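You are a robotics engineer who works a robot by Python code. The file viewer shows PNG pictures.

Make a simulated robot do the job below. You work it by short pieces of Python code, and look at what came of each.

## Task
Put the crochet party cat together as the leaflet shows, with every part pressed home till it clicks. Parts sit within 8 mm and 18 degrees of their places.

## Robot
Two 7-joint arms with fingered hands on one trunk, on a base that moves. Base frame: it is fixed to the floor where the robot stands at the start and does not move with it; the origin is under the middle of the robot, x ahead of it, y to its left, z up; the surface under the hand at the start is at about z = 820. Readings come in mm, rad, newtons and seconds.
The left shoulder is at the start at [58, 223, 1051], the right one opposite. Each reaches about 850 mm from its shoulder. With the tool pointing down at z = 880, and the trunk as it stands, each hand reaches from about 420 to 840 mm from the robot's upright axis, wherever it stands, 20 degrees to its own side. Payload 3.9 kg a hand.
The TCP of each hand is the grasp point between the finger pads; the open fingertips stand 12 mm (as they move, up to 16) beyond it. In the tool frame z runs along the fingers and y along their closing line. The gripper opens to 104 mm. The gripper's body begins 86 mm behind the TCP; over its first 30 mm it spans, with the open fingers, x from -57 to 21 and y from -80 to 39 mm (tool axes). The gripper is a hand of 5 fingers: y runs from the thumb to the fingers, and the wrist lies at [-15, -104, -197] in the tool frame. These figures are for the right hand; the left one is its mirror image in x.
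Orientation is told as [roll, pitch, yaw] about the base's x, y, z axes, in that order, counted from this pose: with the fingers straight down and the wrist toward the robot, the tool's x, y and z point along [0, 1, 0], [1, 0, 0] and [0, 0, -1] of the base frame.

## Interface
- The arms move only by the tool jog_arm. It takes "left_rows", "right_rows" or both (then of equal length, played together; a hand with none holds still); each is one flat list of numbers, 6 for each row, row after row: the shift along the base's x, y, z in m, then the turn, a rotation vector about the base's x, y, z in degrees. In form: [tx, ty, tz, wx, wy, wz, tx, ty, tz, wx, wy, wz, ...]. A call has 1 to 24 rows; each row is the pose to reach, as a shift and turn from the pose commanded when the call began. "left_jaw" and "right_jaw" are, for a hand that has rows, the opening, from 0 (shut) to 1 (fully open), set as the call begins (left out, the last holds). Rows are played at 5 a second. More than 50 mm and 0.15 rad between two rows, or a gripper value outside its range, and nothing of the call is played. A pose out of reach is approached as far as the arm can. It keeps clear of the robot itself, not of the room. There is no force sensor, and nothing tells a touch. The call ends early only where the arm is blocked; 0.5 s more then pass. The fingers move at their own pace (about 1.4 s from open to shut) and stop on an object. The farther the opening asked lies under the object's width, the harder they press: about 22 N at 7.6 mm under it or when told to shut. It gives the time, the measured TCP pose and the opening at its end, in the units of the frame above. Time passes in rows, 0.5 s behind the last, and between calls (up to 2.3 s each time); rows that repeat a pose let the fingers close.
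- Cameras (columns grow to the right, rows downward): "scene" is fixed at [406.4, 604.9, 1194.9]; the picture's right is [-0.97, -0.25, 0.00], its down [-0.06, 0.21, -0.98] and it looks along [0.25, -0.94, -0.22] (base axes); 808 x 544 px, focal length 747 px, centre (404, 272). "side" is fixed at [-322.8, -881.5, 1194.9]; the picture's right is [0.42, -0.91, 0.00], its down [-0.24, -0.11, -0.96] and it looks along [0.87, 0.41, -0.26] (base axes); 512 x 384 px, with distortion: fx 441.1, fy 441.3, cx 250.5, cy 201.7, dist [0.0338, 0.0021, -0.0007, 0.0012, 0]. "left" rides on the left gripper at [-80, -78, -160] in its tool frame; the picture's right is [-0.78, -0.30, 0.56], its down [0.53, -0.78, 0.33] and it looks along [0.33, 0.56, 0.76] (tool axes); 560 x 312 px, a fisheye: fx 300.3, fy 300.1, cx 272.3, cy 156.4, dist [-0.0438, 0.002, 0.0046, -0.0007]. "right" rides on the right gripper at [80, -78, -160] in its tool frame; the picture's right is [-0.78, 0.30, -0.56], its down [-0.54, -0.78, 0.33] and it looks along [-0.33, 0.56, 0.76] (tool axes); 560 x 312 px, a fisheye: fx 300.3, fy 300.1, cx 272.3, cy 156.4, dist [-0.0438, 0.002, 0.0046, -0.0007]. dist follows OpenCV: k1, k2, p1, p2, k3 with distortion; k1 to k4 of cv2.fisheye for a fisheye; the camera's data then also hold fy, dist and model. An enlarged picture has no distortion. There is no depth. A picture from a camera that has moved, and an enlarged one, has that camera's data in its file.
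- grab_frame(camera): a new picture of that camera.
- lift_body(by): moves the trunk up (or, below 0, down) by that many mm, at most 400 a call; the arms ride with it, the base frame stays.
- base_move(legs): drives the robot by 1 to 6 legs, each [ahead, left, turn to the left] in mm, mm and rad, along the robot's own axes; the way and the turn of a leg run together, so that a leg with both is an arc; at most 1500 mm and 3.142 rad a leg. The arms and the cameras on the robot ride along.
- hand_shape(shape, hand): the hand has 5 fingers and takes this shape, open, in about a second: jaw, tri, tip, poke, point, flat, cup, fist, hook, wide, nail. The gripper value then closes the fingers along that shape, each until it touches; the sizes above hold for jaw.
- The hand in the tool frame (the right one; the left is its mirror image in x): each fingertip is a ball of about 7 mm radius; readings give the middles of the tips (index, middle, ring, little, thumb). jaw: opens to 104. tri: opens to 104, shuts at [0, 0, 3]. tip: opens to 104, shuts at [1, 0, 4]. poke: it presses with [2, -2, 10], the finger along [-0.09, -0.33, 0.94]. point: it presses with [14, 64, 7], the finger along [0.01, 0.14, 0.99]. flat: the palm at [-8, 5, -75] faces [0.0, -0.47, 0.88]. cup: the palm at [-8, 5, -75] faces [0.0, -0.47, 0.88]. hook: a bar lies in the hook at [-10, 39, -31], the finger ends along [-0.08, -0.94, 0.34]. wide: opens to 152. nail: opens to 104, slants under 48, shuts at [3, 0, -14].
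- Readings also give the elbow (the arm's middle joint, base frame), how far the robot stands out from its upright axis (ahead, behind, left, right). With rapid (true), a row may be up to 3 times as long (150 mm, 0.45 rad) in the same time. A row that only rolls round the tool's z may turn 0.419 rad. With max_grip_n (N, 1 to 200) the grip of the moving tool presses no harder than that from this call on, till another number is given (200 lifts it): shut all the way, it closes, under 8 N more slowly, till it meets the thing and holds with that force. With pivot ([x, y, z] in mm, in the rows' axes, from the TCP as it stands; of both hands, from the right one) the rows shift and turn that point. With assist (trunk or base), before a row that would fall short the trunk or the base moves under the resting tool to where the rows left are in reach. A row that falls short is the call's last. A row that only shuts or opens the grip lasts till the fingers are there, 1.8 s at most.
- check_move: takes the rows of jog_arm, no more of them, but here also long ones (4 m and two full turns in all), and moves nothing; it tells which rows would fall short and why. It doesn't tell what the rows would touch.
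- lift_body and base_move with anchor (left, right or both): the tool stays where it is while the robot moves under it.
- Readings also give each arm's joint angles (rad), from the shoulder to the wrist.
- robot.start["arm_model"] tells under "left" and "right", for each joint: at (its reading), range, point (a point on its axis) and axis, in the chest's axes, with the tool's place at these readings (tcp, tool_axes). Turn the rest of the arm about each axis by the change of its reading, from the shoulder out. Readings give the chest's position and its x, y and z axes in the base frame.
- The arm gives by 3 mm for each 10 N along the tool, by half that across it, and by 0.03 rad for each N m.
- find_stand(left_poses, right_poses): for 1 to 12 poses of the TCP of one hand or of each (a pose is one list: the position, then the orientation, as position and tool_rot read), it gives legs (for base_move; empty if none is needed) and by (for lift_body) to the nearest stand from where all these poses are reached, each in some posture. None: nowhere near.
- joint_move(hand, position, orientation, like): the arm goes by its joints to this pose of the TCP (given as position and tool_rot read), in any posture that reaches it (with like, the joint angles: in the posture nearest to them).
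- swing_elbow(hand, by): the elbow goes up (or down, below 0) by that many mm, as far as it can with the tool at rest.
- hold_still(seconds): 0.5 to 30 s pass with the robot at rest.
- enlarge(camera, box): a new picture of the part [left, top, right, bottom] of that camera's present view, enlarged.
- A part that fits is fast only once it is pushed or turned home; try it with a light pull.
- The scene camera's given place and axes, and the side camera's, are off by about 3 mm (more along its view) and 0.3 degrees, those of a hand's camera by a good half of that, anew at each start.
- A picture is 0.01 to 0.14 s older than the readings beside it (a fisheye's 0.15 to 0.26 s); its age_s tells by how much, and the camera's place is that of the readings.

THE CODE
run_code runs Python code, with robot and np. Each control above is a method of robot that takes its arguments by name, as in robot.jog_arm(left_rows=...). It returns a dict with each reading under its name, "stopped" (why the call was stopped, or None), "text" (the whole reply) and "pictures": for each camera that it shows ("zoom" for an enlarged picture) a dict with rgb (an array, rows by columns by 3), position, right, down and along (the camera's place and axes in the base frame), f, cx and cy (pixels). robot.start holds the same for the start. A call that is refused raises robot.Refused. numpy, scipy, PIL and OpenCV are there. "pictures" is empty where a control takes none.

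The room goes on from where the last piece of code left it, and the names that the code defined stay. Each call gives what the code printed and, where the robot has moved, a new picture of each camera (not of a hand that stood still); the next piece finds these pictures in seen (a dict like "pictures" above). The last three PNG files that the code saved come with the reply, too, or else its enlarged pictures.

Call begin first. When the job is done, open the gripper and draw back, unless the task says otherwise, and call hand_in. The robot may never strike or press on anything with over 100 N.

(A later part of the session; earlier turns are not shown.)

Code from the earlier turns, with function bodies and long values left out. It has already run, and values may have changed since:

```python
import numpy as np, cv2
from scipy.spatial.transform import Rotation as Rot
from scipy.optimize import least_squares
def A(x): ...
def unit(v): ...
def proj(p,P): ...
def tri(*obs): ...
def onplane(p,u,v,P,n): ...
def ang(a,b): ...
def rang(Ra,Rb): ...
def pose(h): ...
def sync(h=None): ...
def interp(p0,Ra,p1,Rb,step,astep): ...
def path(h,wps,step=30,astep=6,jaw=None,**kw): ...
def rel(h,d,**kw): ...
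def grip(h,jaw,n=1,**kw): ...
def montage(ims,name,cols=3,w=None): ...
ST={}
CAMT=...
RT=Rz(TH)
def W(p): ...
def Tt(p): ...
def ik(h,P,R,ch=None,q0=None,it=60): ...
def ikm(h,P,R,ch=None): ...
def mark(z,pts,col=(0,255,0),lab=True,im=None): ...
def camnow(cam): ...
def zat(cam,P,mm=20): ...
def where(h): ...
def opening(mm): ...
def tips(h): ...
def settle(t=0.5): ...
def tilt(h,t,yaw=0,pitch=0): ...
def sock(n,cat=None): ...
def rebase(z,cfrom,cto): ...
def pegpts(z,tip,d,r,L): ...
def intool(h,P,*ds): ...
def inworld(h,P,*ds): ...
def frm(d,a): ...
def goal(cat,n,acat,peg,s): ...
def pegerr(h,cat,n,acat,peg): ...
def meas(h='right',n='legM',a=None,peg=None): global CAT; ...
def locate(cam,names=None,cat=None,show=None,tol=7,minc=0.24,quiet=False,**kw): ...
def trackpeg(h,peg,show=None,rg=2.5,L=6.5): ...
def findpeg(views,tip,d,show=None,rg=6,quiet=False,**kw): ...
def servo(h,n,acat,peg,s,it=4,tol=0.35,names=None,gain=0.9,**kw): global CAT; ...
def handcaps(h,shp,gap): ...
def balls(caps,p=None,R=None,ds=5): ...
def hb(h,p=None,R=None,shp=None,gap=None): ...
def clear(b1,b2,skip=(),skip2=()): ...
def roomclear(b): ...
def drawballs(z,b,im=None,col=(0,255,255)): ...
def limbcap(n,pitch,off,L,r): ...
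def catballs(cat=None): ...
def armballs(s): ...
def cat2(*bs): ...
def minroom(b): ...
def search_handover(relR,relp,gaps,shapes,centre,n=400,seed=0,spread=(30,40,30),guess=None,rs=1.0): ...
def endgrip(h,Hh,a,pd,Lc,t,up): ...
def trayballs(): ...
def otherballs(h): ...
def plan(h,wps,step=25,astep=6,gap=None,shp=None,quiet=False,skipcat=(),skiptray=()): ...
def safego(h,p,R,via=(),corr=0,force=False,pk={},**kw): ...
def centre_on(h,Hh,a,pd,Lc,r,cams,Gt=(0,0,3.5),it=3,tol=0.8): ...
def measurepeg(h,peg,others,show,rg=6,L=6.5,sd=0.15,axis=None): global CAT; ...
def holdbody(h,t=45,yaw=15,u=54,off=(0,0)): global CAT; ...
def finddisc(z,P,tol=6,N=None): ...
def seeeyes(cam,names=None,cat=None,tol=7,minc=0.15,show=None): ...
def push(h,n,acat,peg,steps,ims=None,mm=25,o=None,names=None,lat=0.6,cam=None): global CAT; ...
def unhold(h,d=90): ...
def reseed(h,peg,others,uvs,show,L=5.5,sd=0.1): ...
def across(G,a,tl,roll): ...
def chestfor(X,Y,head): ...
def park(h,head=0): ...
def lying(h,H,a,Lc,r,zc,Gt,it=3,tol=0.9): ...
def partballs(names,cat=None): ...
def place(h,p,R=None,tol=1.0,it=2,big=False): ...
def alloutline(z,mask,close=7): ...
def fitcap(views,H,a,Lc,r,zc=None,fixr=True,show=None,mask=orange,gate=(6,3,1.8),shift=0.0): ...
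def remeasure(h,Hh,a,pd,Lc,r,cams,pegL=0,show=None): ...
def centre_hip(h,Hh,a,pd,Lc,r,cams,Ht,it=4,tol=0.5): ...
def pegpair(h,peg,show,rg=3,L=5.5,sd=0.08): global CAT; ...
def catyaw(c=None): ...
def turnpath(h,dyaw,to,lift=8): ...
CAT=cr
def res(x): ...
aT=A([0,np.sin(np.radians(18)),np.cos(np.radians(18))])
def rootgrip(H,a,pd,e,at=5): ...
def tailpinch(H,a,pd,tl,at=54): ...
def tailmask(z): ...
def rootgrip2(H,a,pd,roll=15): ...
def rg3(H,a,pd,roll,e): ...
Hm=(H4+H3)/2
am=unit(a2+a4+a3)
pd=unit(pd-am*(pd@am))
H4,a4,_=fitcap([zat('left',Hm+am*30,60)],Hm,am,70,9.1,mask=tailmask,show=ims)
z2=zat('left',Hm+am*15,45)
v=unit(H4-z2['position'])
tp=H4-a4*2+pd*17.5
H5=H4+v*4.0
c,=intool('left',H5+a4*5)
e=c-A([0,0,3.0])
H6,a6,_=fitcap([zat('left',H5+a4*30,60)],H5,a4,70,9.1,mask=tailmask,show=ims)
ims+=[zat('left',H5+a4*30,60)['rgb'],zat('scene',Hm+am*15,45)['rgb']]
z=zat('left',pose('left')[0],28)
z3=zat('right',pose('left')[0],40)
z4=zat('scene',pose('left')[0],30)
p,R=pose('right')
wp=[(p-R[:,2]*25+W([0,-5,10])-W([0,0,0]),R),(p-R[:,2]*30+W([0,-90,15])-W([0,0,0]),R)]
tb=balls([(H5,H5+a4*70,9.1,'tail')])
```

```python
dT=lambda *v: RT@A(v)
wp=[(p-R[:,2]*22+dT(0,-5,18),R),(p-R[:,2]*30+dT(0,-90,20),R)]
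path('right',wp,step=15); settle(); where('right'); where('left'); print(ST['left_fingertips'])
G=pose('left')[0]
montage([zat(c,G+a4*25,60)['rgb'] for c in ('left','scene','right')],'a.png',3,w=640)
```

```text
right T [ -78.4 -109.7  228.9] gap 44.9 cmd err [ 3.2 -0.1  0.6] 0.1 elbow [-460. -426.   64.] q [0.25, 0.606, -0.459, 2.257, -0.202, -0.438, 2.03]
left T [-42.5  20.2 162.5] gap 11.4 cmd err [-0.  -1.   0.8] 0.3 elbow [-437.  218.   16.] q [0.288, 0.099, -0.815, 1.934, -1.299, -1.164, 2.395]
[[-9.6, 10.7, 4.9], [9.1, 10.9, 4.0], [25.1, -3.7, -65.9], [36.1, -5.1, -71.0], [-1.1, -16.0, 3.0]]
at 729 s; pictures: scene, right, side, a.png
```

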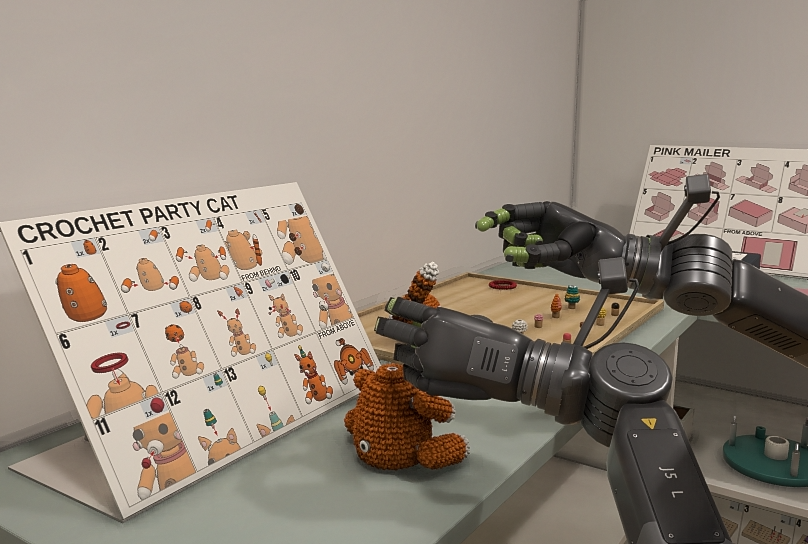

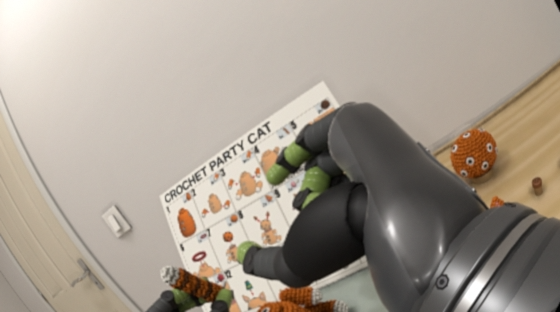

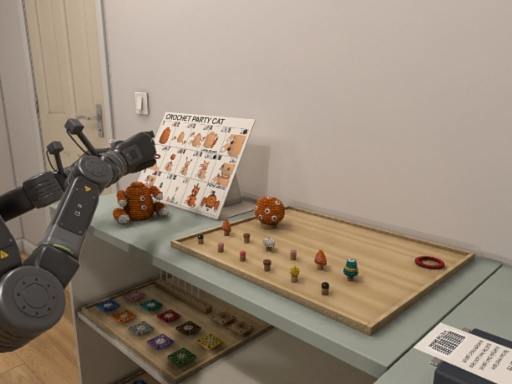

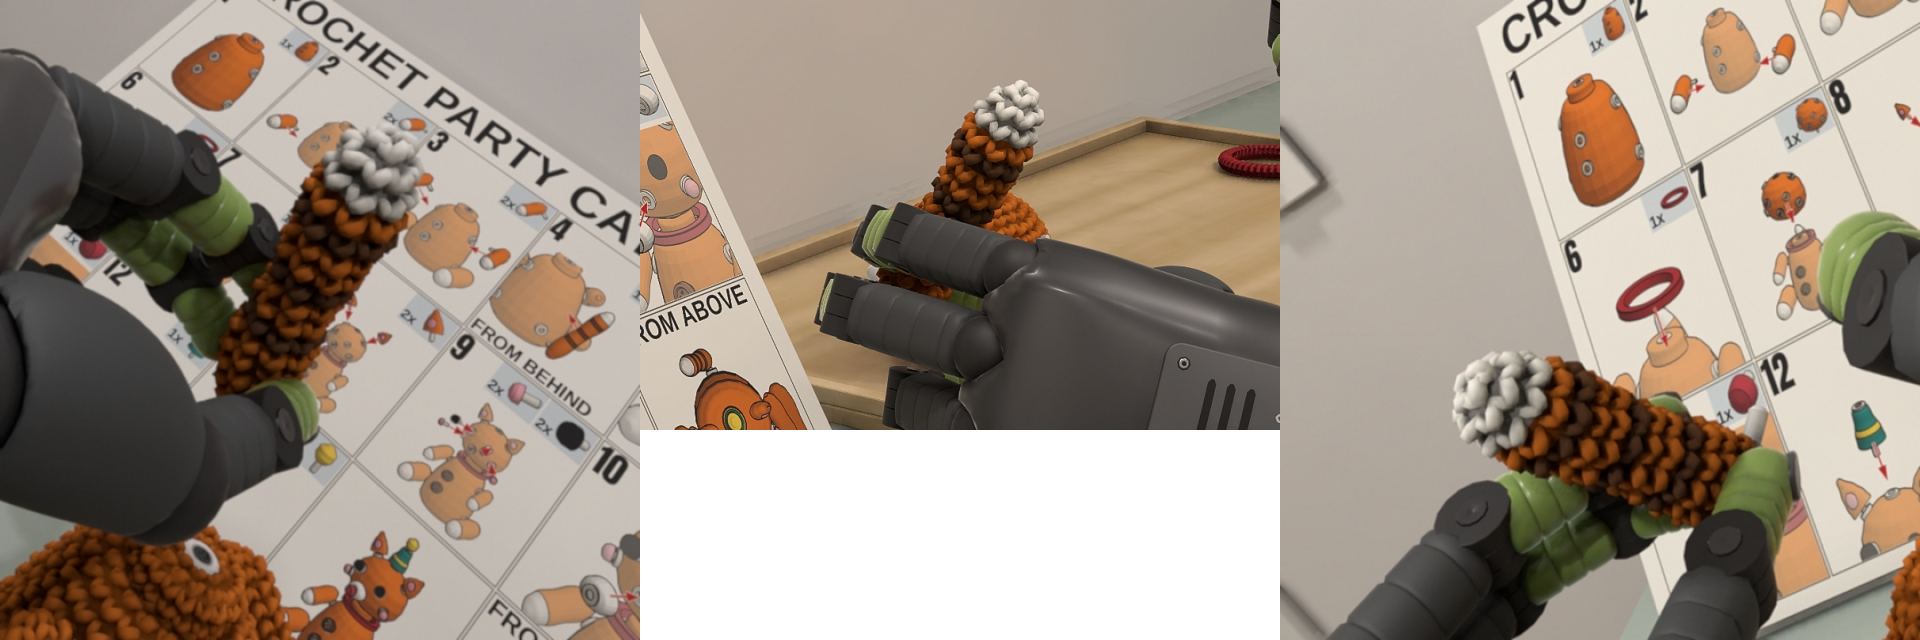

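```python
Hs,as_=inworld('left',A([4.5,-2.5,4.5]),unit([-0.89,0,-0.46]))
def tailmask2(z):
    m=tailmask(z); return m
ims=[]
vs=[zat(c,Hs+as_*30,60) for c in ('left','right')]
H7,a7,_=fitcap(vs,Hs,as_,70,9.1,mask=tailmask,show=ims,shift=1.0); print(intool('left',H7,a7))
pd7=unit(pd-a7*(pd@a7)); tp=H7-a7*2+pd7*17.5
zr=zat('right',tp,12); zs=zat('scene',tp,12)
montage(ims+[mark(zr,proj(zr,[tp,tp-pd7*8])),mark(zs,proj(zs,[tp,tp-pd7*8]))],'a.png',2,w=600)
```

```text
(array([ 3.81, -0.59,  5.32]), array([-0.85,  0.06, -0.53]))
at 729 s; pictures: a.png
```

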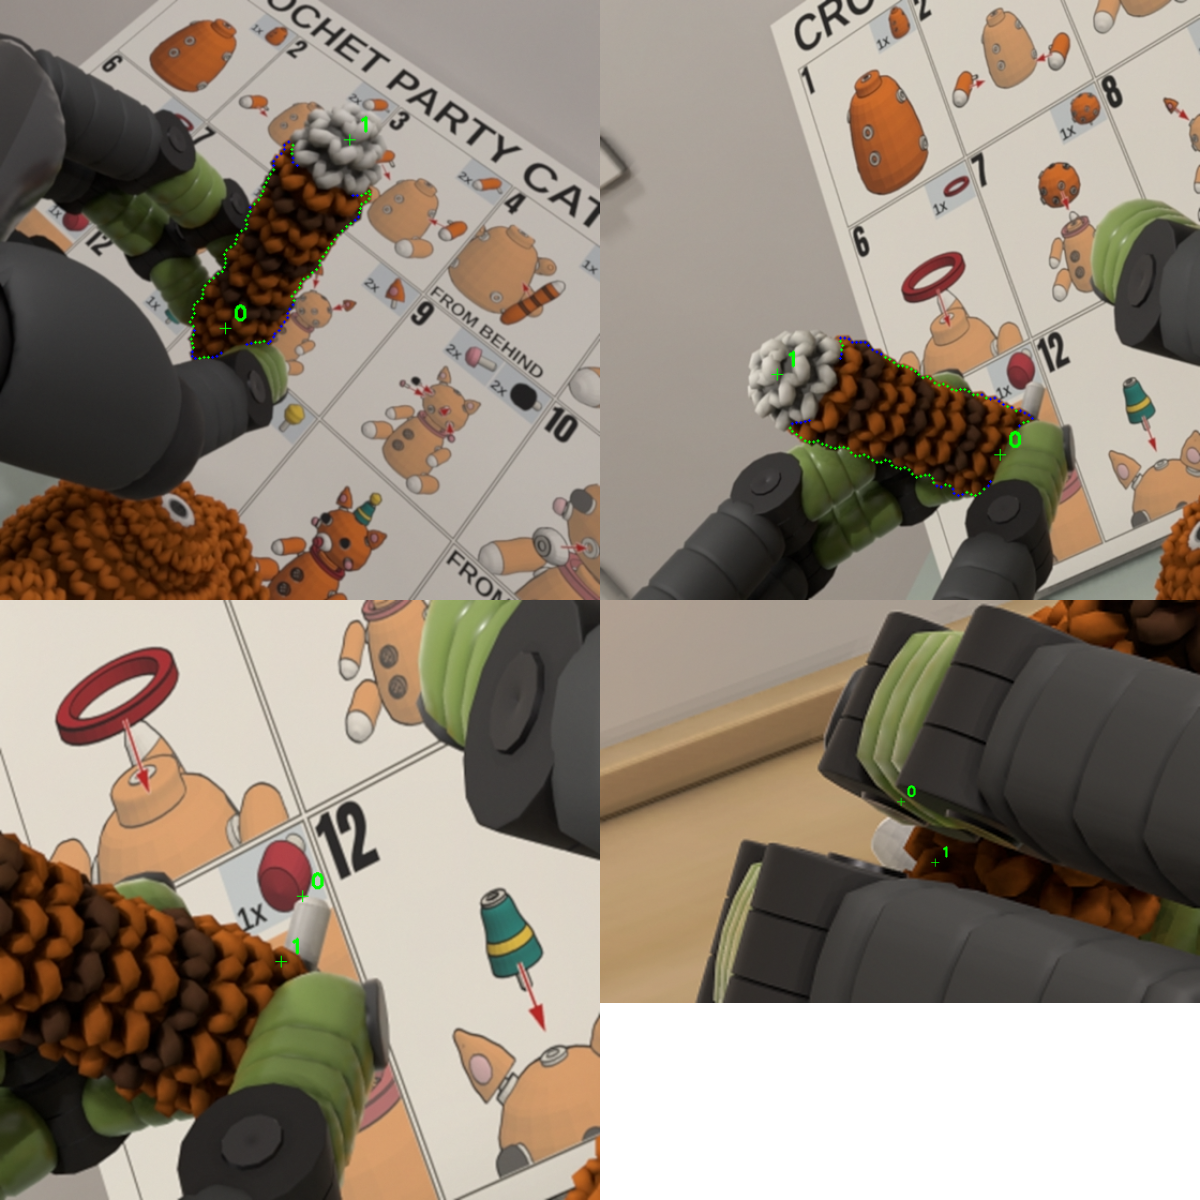

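```python
t0,e=tri((zr,293,283),(zs,385,318)); print(e, RT.T@(t0-tp))
pd7=unit((t0-H7)-a7*((t0-H7)@a7)); print('radial',np.linalg.norm(np.cross(t0-H7,a7)),'axial',(t0-H7)@a7,ang(pd7,pd))
pegT=intool('left',t0,pd7,a7); rodT=intool('left',H7,a7); print(pegT)
pG,RG=goal(CAT,'tail',aT,pegT,25); print(Tt(pG),RT.T@RG, rang(RG,pose('left')[1]))
p,R=pose('left'); sync('left')
Rm=Rot.from_rotvec(Rot.from_matrix(RG@R.T).as_rotvec()*0.6).as_matrix()@R
via=[(p+dT(-10,60,0),R),(W([-25,115,135]),Rm),(pG+dT(0,10,70),RG)]
plan('left',via+[(pG,RG)])
pH,RH=goal(CAT,'tail',aT,pegT,-8.5); b=hb('left',pH,RH); print(clear(b,catballs()),roomclear(b))
```

```text
[0.37 0.37] [ 1.3   0.59 -2.76]
radial 17.040842930108077 axial -5.068846568193519 5.077334426170224
(array([-0.94, -0.56, 22.45]), array([-0.53,  0.02,  0.85]), array([-0.85,  0.06, -0.53]))
[-6.02 89.46 37.46] [[ 0.4   0.91  0.03]
 [ 0.47 -0.18 -0.87]
 [-0.79  0.36 -0.5 ]] 74.81906493205216
left plan: err 0.0 margin 0.39 q6 0.38 {'table': (20.4, 'f3'), 'cat': (33.0, 'f0t', 'body')} elbow [-328.  437.  219.]
(0.1, 'f0t', 'body') {'table': (20.4, 'f3'), 'wall': (311.6, 'f3'), 'leaflet': (79.6, 'f3')}
at 729 s; pictures: none, as the robot has not moved
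```

```python
safego('left',pG,RG,via=via,step=25)
where('left')
c=locate('left'); cs=locate('scene')
tp=inworld('left',*pegT)[0]
montage([zat('left',tp,60)['rgb'],zat('scene',tp,40)['rgb']],'a.png',2)
def backstop(h,cat,t,u,gap,back=0,yaw=0,r=40):
    s=1 if h=='right' else -1
    R=tilt(h,t,catyaw(cat)-90+yaw); x=np.sqrt((r+7)**2-(gap/2+7)**2)+back
    return cat[0]+cat[1]@[-s*x,0,u]-R[:,2]*3.5,R
for t in (45,55,65):
    p,R=backstop('right',CAT,t,30,20); s=ikm('right',p,R); b=hb('right',p,R,'tip',20)
    print(t,Tt(p).round(),clear(b,catballs(),('f0t','tht')),roomclear(b)['table'],roomclear(armballs(s))['table'],clear(armballs(s),trayballs()),s['err'],s['marg'],s['q'],Tt(s['elbow']).round())
```

```text
left plan: err 0.0 margin 0.39 q6 0.38 {'table': (20.4, 'f3'), 'cat': (33.0, 'f0t', 'body')} elbow [-328.  437.  219.]
left T [-5.2 89.8 34.5] gap 10.3 cmd err [ 0.8  0.4 -3. ] 0.3 elbow [-357.  430.  167.] q [0.827, 0.834, -1.136, 1.456, -0.347, 0.37, 2.271]
left sees only ['tail']
cat by ['scene'] ['neck', 'tail'] T [-17.4    3.26   0.12] rpy [ 0.03 -0.05 80.22] res 0.00 sd [0.9 1.1 0.6 1.  0.9 2.4]
45 [-26. -42.  32.] (11.7, 'f0', 'body') (21.3, 'f3') (97.6, 'fore') (159.3, 'fore', 'eye1') 2.5806967881738243e-13 0.6877545273978742 [ 0.59  0.45 -0.73  1.83  0.48 -0.95  1.3 ] [-365. -374.   79.]
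55 [-26. -42.  32.] (13.3, 'f0', 'body') (10.3, 'f3') (77.0, 'fore') (136.0, 'fore', 'eye1') 4.280727058664226e-13 0.7150558299216105 [ 0.49  0.45 -0.65  1.8   0.56 -0.76  1.25] [-390. -375.   64.]
65 [-26. -43.  31.] (14.3, 'f0', 'body') (-0.4, 'f3') (50.5, 'fore') (114.6, 'fore', 'eye1') 1.7310306685316708e-13 0.7669623139019965 [ 0.42  0.45 -0.62  1.75  0.7  -0.55  1.18] [-408. -377.   57.]
at 734 s; pictures: scene, left, side, a.png
```

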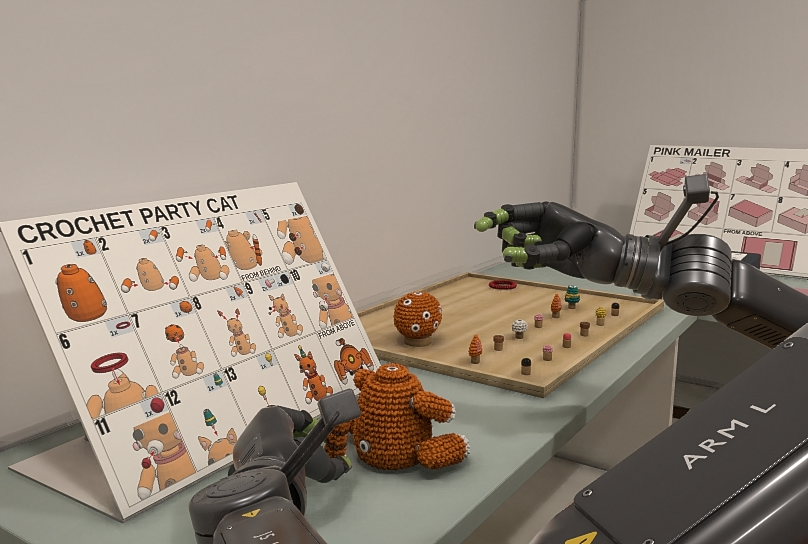

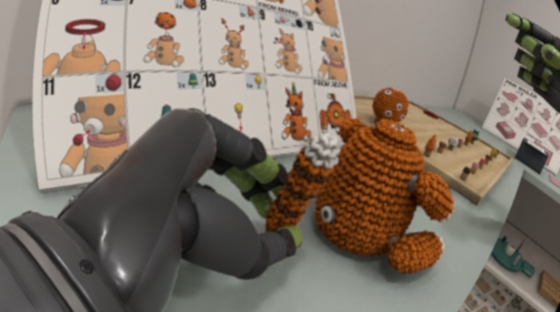

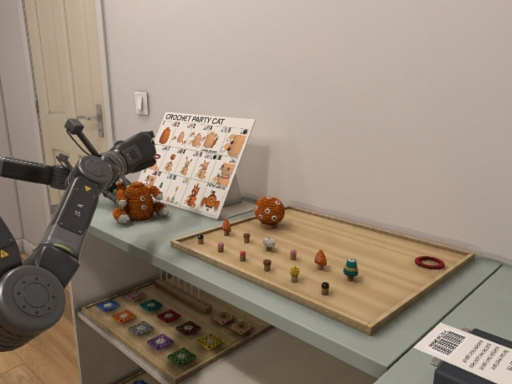

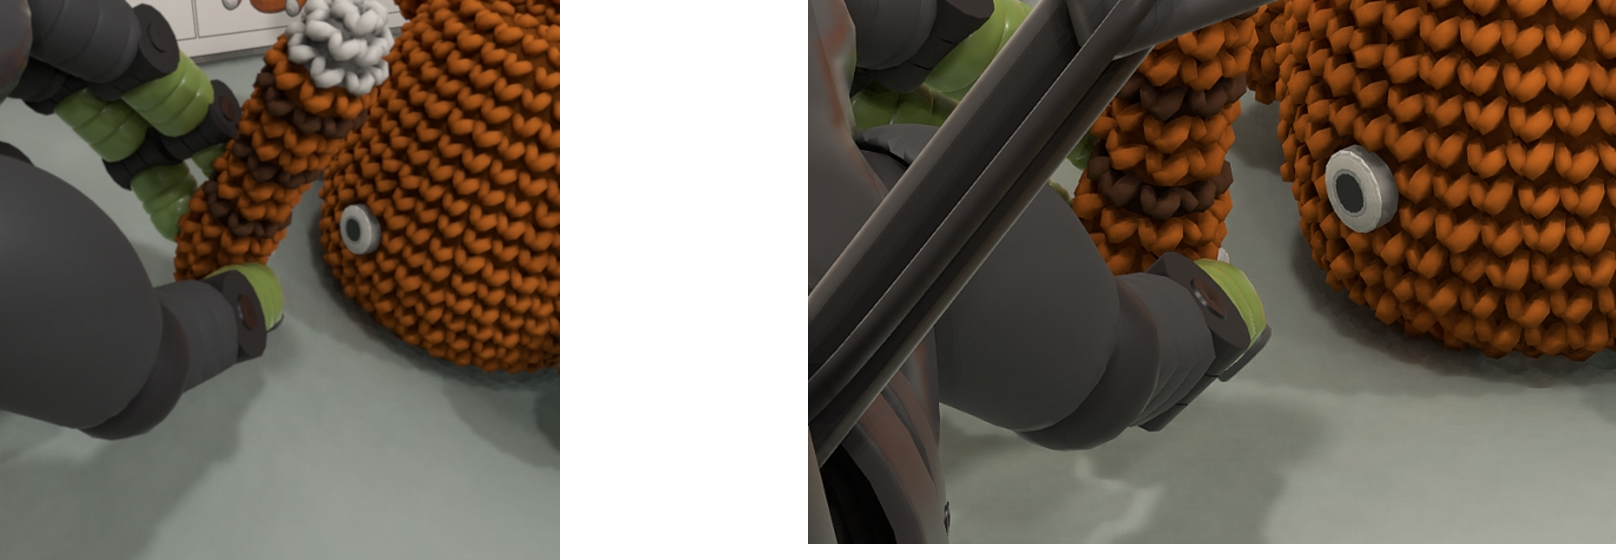

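```python
def occl(o,P,b,skip=0):
    d=unit(o-P); Lm=np.linalg.norm(o-P); X=b[0]-P; t=np.clip(X@d,skip,Lm-45)
    return (np.linalg.norm(X-t[:,None]*d,axis=1)-b[1]).min()
def viewsearch(h,targets,scorefn,obst,n=1500,seed=0,shp=None,gap=None,centre=None,dist=(170,260),minclear=20):
    rng=np.random.default_rng(seed); cb=catballs(); ob=otherballs(h); tb=trayballs(); t,C=CAMT[h]; best=[]
    P0_=targets[0]; s=1 if h=='right' else -1
    for i in range(n):
        if best and i>n//2:
            b=max(best,key=lambda x:x[0]); R=Rot.from_rotvec(rng.normal(size=3)*0.1).as_matrix()@b[2]; p=b[1]+rng.normal(size=3)*10
        else:
            R=Rot.from_rotvec(rng.normal(size=3)*0.45).as_matrix()@tilt(h,30); d=unit([rng.uniform(-0.7,0.7),rng.uniform(-0.35,0.35),1]); p=P0_-R@C@d*rng.uniform(*dist)-R@t
        o=p+R@t; cc=[(R@C).T@unit(P-o) for P in targets]
        if max(abs(np.arctan2(c[0],c[2])) for c in cc)>0.75 or max(abs(np.arcsin(c[1])) for c in cc)>0.42: continue
        sc=scorefn(o)
        if sc is None: continue
        b=hb(h,p,R,shp,gap); own=tuple(x[b[2]!='cam'] for x in b)
        if min(occl(o,P,own) for P in targets)<4 or occl(o,P0_,obst,0)<2: continue
        c=min(minroom(b),clear(b,cb)[0],clear(b,ob)[0],clear(b,obst)[0])
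        if c<minclear: continue
        k=ik(h,p,R,it=25)
        if k['err']>1 or k['marg']<0.25: continue
        ab=armballs(k); c=min(c,minroom(ab),clear(ab,cb)[0],clear(ab,ob)[0],clear(ab,tb)[0])
        if c<minclear: continue
        best.append((sc+min(c,40)/200+min(k['marg'],0.5)*0.3,p,R,c,k,o))
    b=max(best,key=lambda x:x[0]); print(len(best),'score %.2f'%b[0],'tcp',Tt(b[1]).round(),'cam',Tt(b[5]).round(),'clear',b[3],'q',b[4]['q'],'elbow',Tt(b[4]['elbow']).round()); return b[1],b[2]
Ps,Ns=sock('tail')
p6,R6=goal(CAT,'tail',aT,pegT,6)
obst=cat2(hb('left',p6,R6),balls([(rodT[0],rodT[0]+rodT[1]*72,9.5,'tail')],p6,R6),partballs(['armP','legP']))
lc=unit(camnow('left')['position']-Ps)
def scf(o):
    d=unit(o-Ps); c=d@Ns
    if c<0.15: return None
    dl=unit(d-Ns*c); ll=unit(lc-Ns*(lc@Ns))
    return -abs(c-0.33)*2+np.linalg.norm(np.cross(dl,ll))*0.7-np.linalg.norm(o-Ps)/500
print(CAT[1].T@lc)
pv,Rv=viewsearch('right',[Ps+Ns*6,Ps],scf,obst,n=3000); print(CAT[1].T@unit(pv+Rv@CAMT['right'][0]-Ps))
```

```text
[0.61 0.57 0.55]
Traceback (most recent call last):
  File "code126", line 36, in <module>
    pv,Rv=viewsearch('right',[Ps+Ns*6,Ps],scf,obst,n=3000); print(CAT[1].T@unit(pv+Rv@CAMT['right'][0]-Ps))
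          ~~~~~~~~~~^^^^^^^^^^^^^^^^^^^^^^^^^^^^^^^^^^^^^^
  File "code126", line 25, in viewsearch
    b=max(best,key=lambda x:x[0]); print(len(best),'score %.2f'%b[0],'tcp',Tt(b[1]).round(),'cam',Tt(b[5]).round(),'clear',b[3],'q',b[4]['q'],'elbow',Tt(b[4]['elbow']).round()); return b[1],b[2]
ValueError: max() iterable argument is empty
at 734 s; pictures: none, as the robot has not moved
```

```python
def scf(o):
    d=unit(o-Ps); c=d@Ns
    if c<-0.1: return None
    dl=unit(d-Ns*c); ll=unit(lc-Ns*(lc@Ns))
    return -abs(c-0.3)*1.5+np.linalg.norm(np.cross(dl,ll))*0.7-np.linalg.norm(o-Ps)/500
# occlusion map of the peg tip: directions in the cat frame
for c in (0,0.15,0.3):
    row=[]
    for az in range(-40,100,10):
        d=CAT[1]@A([c,np.sqrt(1-c*c)*np.sin(np.radians(az)),np.sqrt(1-c*c)*np.cos(np.radians(az))]); row.append(round(occl(Ps+d*250,Ps+Ns*6,obst)))
    print(c,row)
for sd in (0,1):
    try:
        pv,Rv=viewsearch('right',[Ps+Ns*6,Ps],scf,obst,n=6000,seed=sd,dist=(200,400),minclear=15); print(CAT[1].T@unit(pv+Rv@CAMT['right'][0]-Ps))
    except ValueError: print('none')
```

```text
0 [7, 6, 5, 5, 6, 8, 8, 8, 8, 8, 8, 8, 8, 8]
0.15 [5, 3, 2, 2, 4, 3, -2, 5, 7, 7, 7, 7, 8, 8]
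0.3 [3, 0, -2, -1, 1, -2, -7, 0, 4, 5, 6, 5, 5, 6]
1029 score 0.18 tcp [ 26.   6. 152.] cam [ -9. 128. 300.] clear 43.7 q [ 1.63 -0.04 -1.47  1.09  0.93 -1.69  1.26] elbow [-202. -213.  332.]
[0.29 0.05 0.96]
747 score 0.20 tcp [ 39.  39. 122.] cam [-10. 125. 291.] clear 35.5 q [ 1.5  -0.   -1.36  1.15  0.82 -1.52  1.32] elbow [-204. -225.  291.]
[0.29 0.05 0.96]
at 734 s; pictures: none, as the robot has not moved
```

```python
CAT=cs
pG,RG=goal(CAT,'tail',aT,pegT,12); place('left',pG,RG)
p,R=pose('right'); 
safego('right',pv,Rv,via=[(W([0,-40,230]),Rot.from_rotvec(Rot.from_matrix(Rv@R.T).as_rotvec()*0.6).as_matrix()@R),(pv+[0,0,50],Rv)],step=25)
where('right'); where('left')
cr=locate('right',minc=0.2); cs=locate('scene'); cl=locate('left',minc=0.15)
tp=inworld('left',*pegT)[0]
montage([zat('right',tp,22)['rgb'],zat('scene',tp,22)['rgb'],zat('left',tp,22)['rgb']],'a.png',3,w=640)
```

```text
right plan: err 0.0 margin 0.25 q6 -0.56 {'cat': (36.4, 'tht', 'neck')} elbow [-203. -227.  304.]
right T [ 39.2  38.5 121.8] gap 44.9 cmd err [ 0.5 -0.8 -0.5] 0.2 elbow [-204. -221.  274.] q [1.436, -0.016, -1.272, 1.152, 0.724, -1.564, 1.283]
left T [-7.9 75.9 36.6] gap 10.3 cmd err [-0.6  0.8 -1.8] 0.2 elbow [-353.  424.  166.] q [0.824, 0.815, -1.136, 1.48, -0.415, 0.33, 2.332]
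cat by ['right'] ['neck', 'tail'] T [-16.89   2.96   0.23] rpy [ 0.05 -0.19 80.56] res 0.00 sd [0.6 0.6 1.4 0.6 0.9 1.7]
cat by ['scene'] ['neck', 'tail'] T [-17.47   3.42   0.2 ] rpy [ 0.03 -0.06 80.29] res 0.00 sd [0.9 1.1 0.6 1.  0.9 2.3]
cat by ['left'] ['neck', 'tail'] T [-17.6    2.05   0.45] rpy [ 0.04 -0.07 80.47] res 0.00 sd [0.8 0.5 0.3 1.  1.  2.2]
at 742 s; pictures: scene, right, left, side, a.png
```

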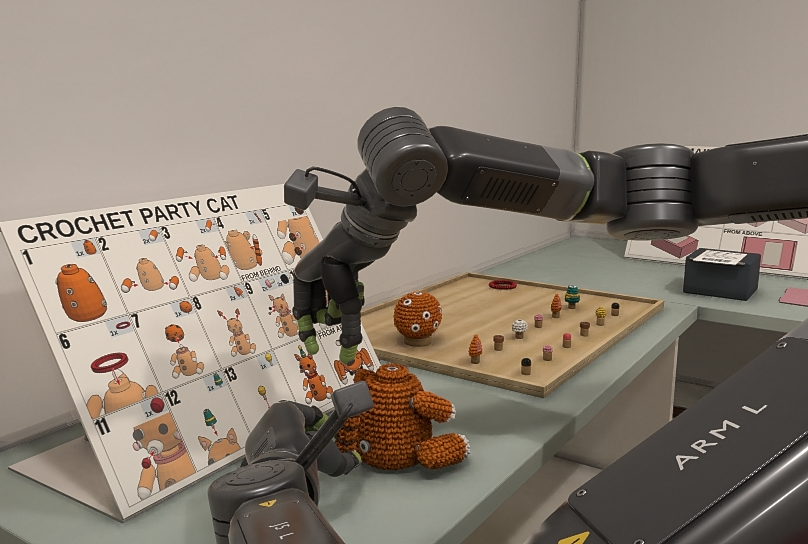

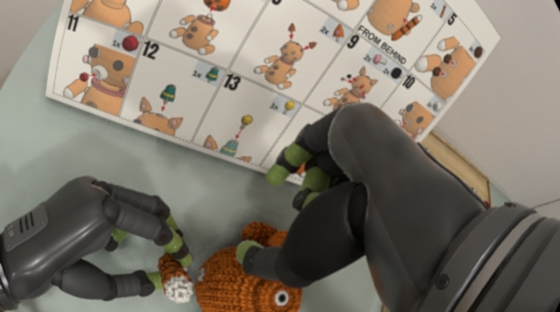

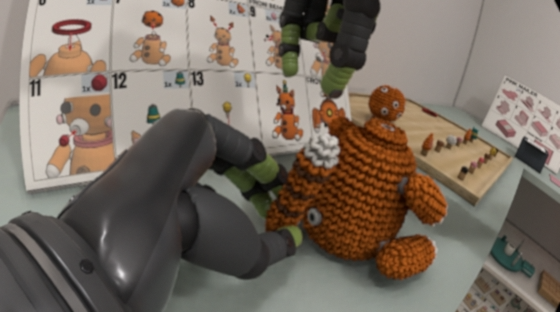

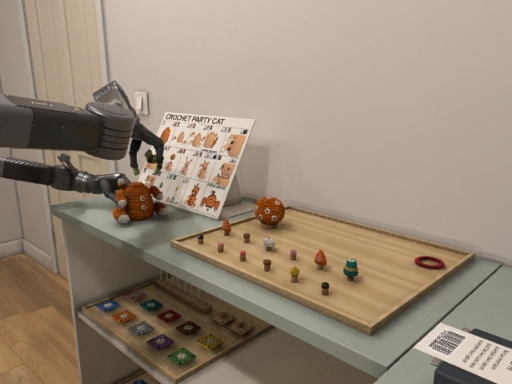

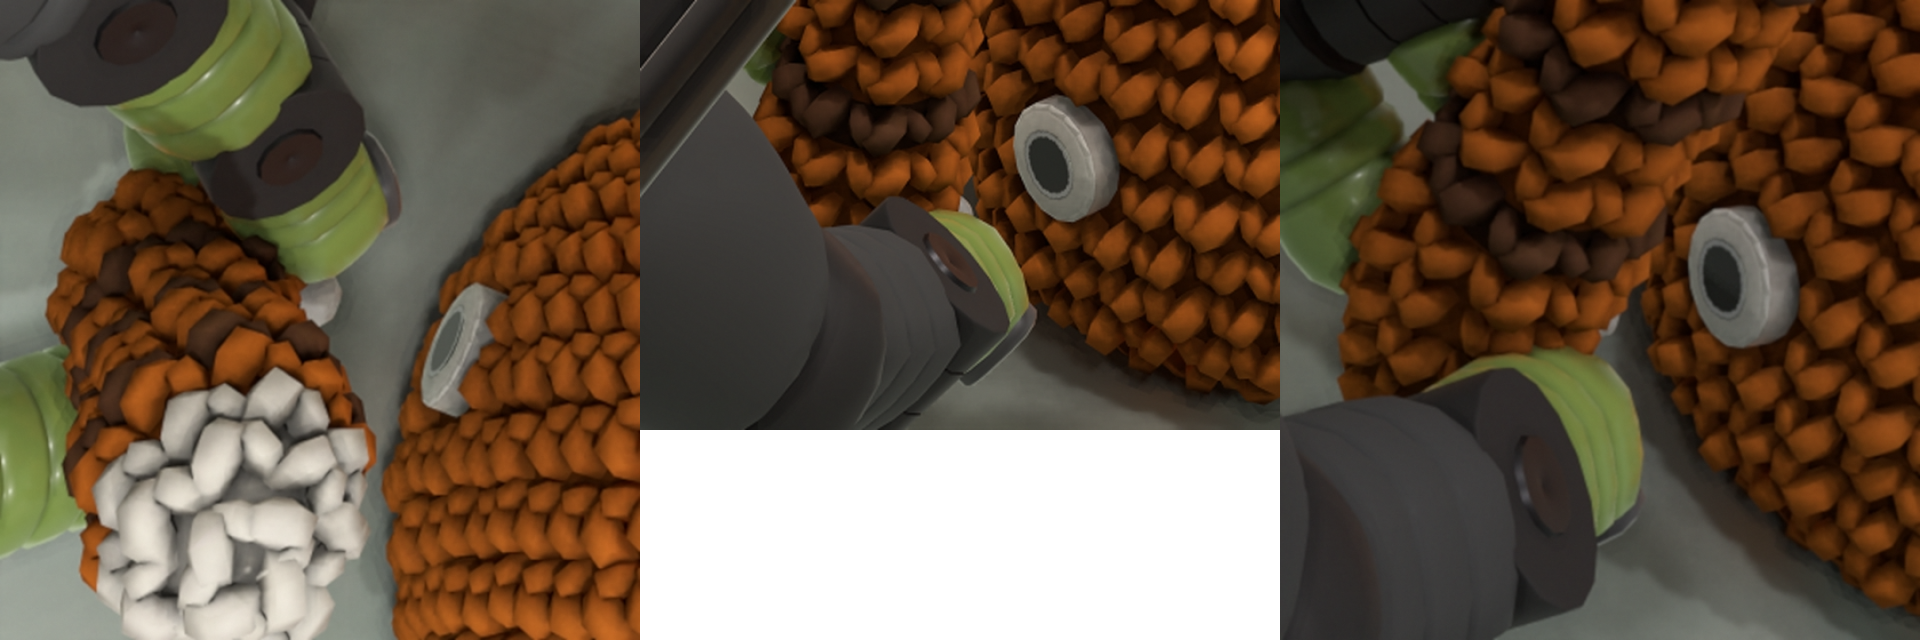

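```python
CAT=cl
cr=locate('right',cat=cl,minc=0.2,sp=(3,3,3),sr=(.2,.2,.3)); cs=locate('scene',cat=cl,sp=(3,3,3),sr=(.2,.2,.3))
tp,d,a=inworld('left',*pegT)
V3=[rebase(zat('right',tp,12),cr,cl),rebase(zat('scene',tp,12),cs,cl),zat('left',tp,12)]
def pegtile(z,tip,d,c=None,k0=30,S=500,L=6.5):
    c=tip if c is None else c; sc=z['f']/np.linalg.norm(c-z['position']); u=proj(z,c); k=k0/sc; M=np.array([[k,0,S/2-k*u[0]],[0,k,S/2-k*u[1]]])
    im=cv2.warpAffine(z['rgb'],M,(S,S),flags=cv2.INTER_CUBIC); im=np.clip(255*(im/255.)**0.75,0,255).astype(np.uint8)
    for p in proj(z,pegpts(z,tip,d,2.48,L)[0]): cv2.circle(im,tuple((M@[*p,1]).round().astype(int)),2,(0,255,0),-1)
    cv2.drawMarker(im,tuple((M@[*proj(z,tip),1]).round().astype(int)),(0,0,255),0,9,1)
    return im,(lambda x,y:(A([x,y])-M[:,2])/k)
TL=[pegtile(z,tp,d) for z in V3]; montage([t[0] for t in TL],'a.png',3)
```

```text
cat by ['right'] ['neck', 'tail'] T [-16.98   3.02   0.61] rpy [ 0.08 -0.08 80.52] res 0.00 sd [0.1 0.3 0.7 0.2 0.1 0.2]
cat by ['scene'] ['neck', 'tail'] T [-17.35   3.4    0.15] rpy [ 0.01 -0.11 80.43] res 0.00 sd [0.3 0.8 0.4 0.2 0.1 0.3]
at 742 s; pictures: a.png
```

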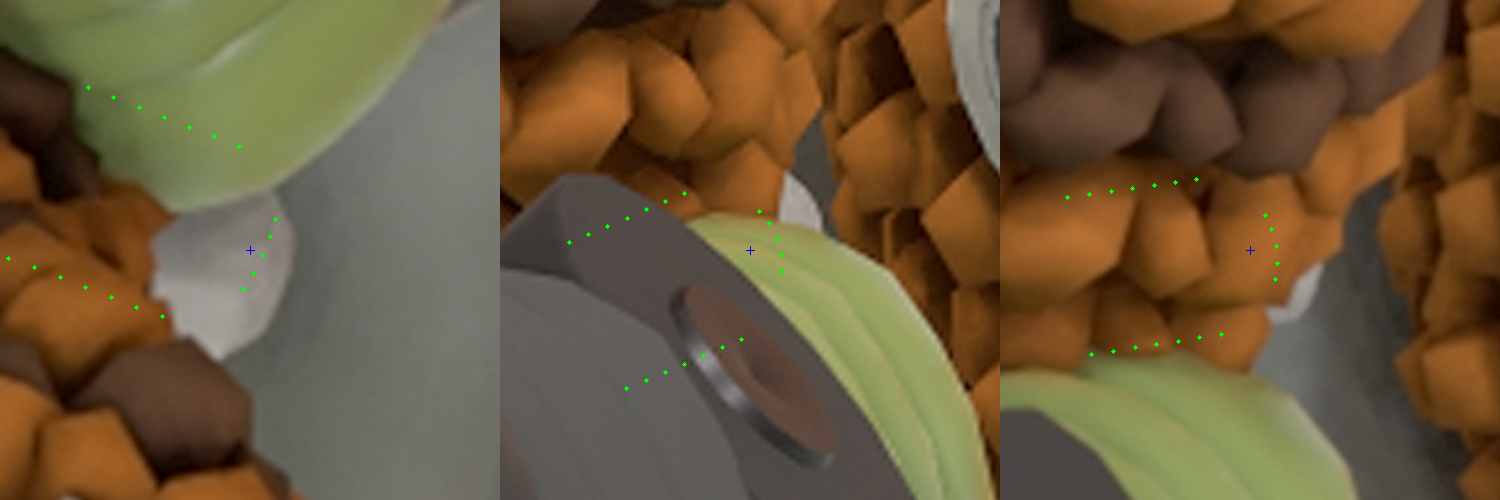

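```python
def peghull(z,tip,d,L=7,r=2.48):
    e1=unit(np.cross(d,[0.1,0.2,1])); e2=np.cross(d,e1); th=np.linspace(0,2*np.pi,40,endpoint=False); C=np.outer(np.cos(th),e1)+np.outer(np.sin(th),e2)
    P=np.r_[tip+C*(r-0.9),tip-d*1.3+C*r,tip-d*L+C*r]; return cv2.convexHull(proj(z,P).astype(np.float32))
def fithull(V,pts,tip,d):
    def res(x):
        out=[]
        for z,ps in zip(V,pts):
            h=peghull(z,tip+x,d); sc=z['f']/np.linalg.norm(tip-z['position'])
            out+=[cv2.pointPolygonTest(h,(float(p[0]),float(p[1])),True)/sc for p in ps]
        return np.r_[A(out)/0.1,x/3]
    s=least_squares(res,A([0.1,0.1,0.1]),diff_step=None,x_scale=1,jac=lambda x:np.stack([(res(x+e*0.03)-res(x-e*0.03))/0.06 for e in np.eye(3)],1))
    print('shift',RT.T@s.x,'res',(s.fun[:-3]*0.1).round(2)); return tip+s.x
pts=[[TL[0][1](*p) for p in [(275,192),(293,235),(292,265),(275,305),(258,337),(220,360)]],[TL[1][1](*p) for p in [(287,172),(310,192),(322,220)]],[TL[2][1](*p) for p in [(322,270),(314,298),(297,318),(275,322)]]]
t1=fithull(V3,pts,tp,d)
ims=[pegtile(z,t1,d,tp)[0] for z in V3]
Hw,aw=inworld('left',*rodT)
vs=[zat('left',Hw+aw*30,55),rebase(zat('right',Hw+aw*30,45),cr,cl),rebase(zat('scene',Hw+aw*30,45),cs,cl)]
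rb=balls([(Hw,Hw+aw*70,9.1,'t')],ds=2)
ims+=[cv2.resize(mark(z,proj(z,[Hw,Hw+aw*70,t1]),im=drawballs(z,rb)),(500,int(500*z['rgb'].shape[0]/z['rgb'].shape[1]))) for z in vs]
montage(ims,'a.png',3)
pegT=intool('left',t1,d,a); pegerr('left',CAT,'tail',aT,pegT)
```

```text
shift [-1.15 -0.69  1.06] res [-0.22 -0.04  0.13  0.19  0.14 -0.   -0.09 -0.07 -0.05 -0.01 -0.24 -0.2   0.11]
  tip: out 12.08, across -0.45 -0.80; tilt 0.3 roll 0.2
at 742 s; pictures: a.png
```

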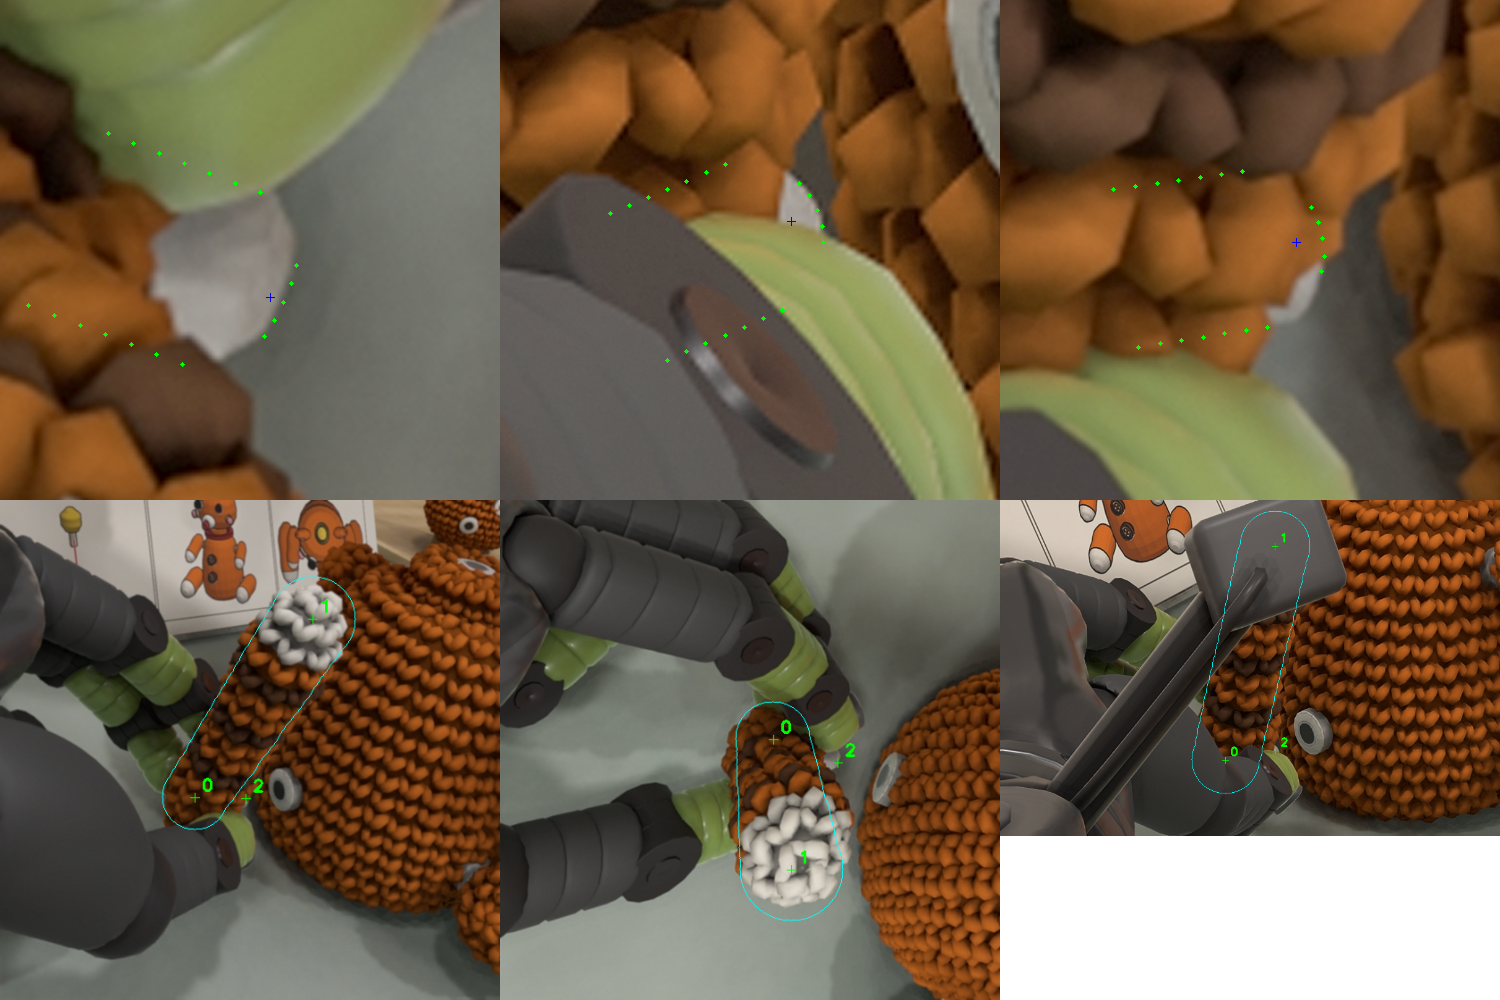

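```python
c=servo('left','tail',aT,pegT,4.5,minc=0.15,sr=(.3,.3,.5))
def look3(mm=12):
    cr=locate('right',cat=CAT,minc=0.2,sp=(3,3,3),sr=(.2,.2,.3),quiet=True); cs=locate('scene',cat=CAT,sp=(3,3,3),sr=(.2,.2,.3),quiet=True)
    tp,d,a=inworld('left',*pegT); P,N=sock('tail')
    V=[rebase(zat('right',tp,mm),cr or CAT,CAT),rebase(zat('scene',tp,mm),cs or CAT,CAT),zat('left',tp,mm)]
    if cr: print('right sees cat at',Tt(cr[0]),catyaw(cr))
    montage([pegtile(z,tp,d,P,k0=22)[0] for z in V],'a.png',3)
look3()
```

```text
cat by ['left'] ['neck', 'tail'] T [-17.5    2.07   0.27] rpy [-0.   -0.11 80.4 ] res 0.00 sd [0.2 0.2 0.1 0.3 0.2 0.4]
  tip: out 12.09, across -0.33 -0.87; tilt 0.2 roll 0.2
  tip: out 5.16, across 0.75 0.35; tilt 0.2 roll 0.2
left sees only ['neck']
right sees only ['neck']
at 745 s; pictures: scene, left, side, a.png
```

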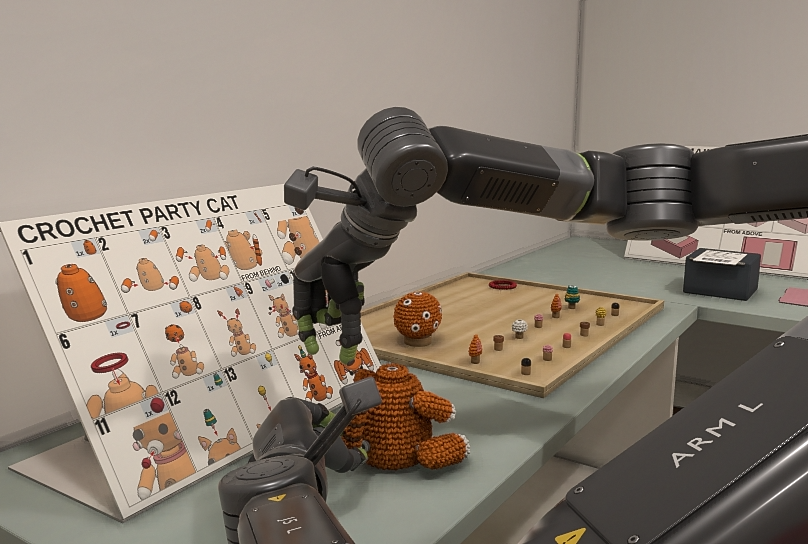

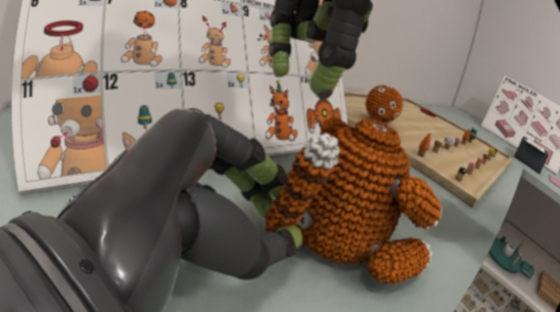

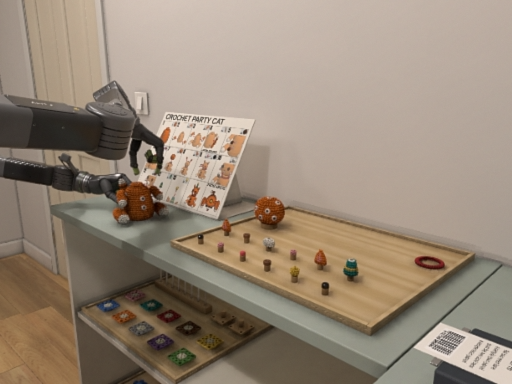

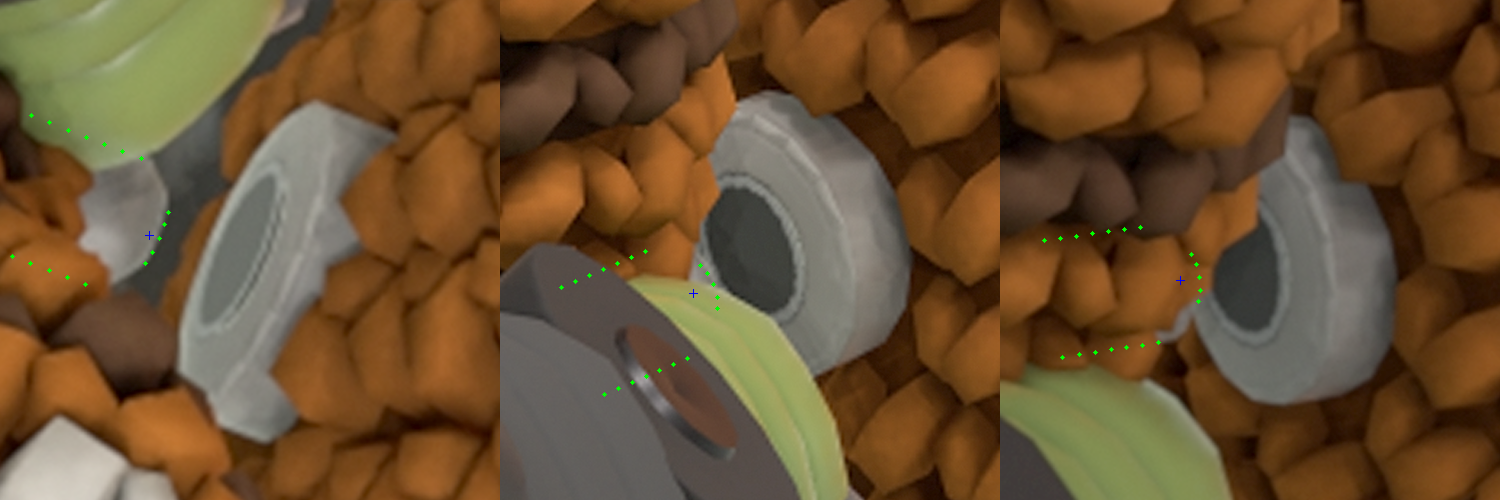

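```python
def eyepos(cam,n,tol=6):
    P,N=sock(n); z=zat(cam,P,10); k=finddisc(z,P,tol,N)
    return None if k is None else onplane(z,*k,P,N)
n0=eyepos('right','neck'); Ps,Ns=sock('tail'); ims=[]
for s in (2.5,2.2,2.0,2.0):
    rel('left',-Ns*s,step=3); settle()
    n1=eyepos('right','neck'); print('neck moved',CAT[1].T@(n1-n0),ST['left_finger_gap'],end=''); pegerr('left',CAT,'tail',aT,pegT)
    ims+=[zat('right',Ps,18)['rgb'],zat('left',Ps,18)['rgb']]
    if np.linalg.norm(n1-n0)>0.8: break
montage(ims[0::2]+ims[1::2],'a.png',len(ims)//2,w=450)
```

```text
neck moved [-0.01  0.01  0.  ] 10.7  tip: out 1.29, across 1.28 -1.26; tilt 0.2 roll 0.2
neck moved [-0.02 -0.01  0.  ] 10.9  tip: out -1.69, across -0.71 -1.09; tilt 0.2 roll 0.4
neck moved [-0.04  0.06 -0.  ] 11.0  tip: out -1.89, across -0.12 -1.26; tilt 0.2 roll 0.3
neck moved [-0.1   0.05 -0.  ] 11.2  tip: out -5.06, across -0.87 -0.55; tilt 0.2 roll 0.3
at 750 s; pictures: scene, left, side, a.png
```

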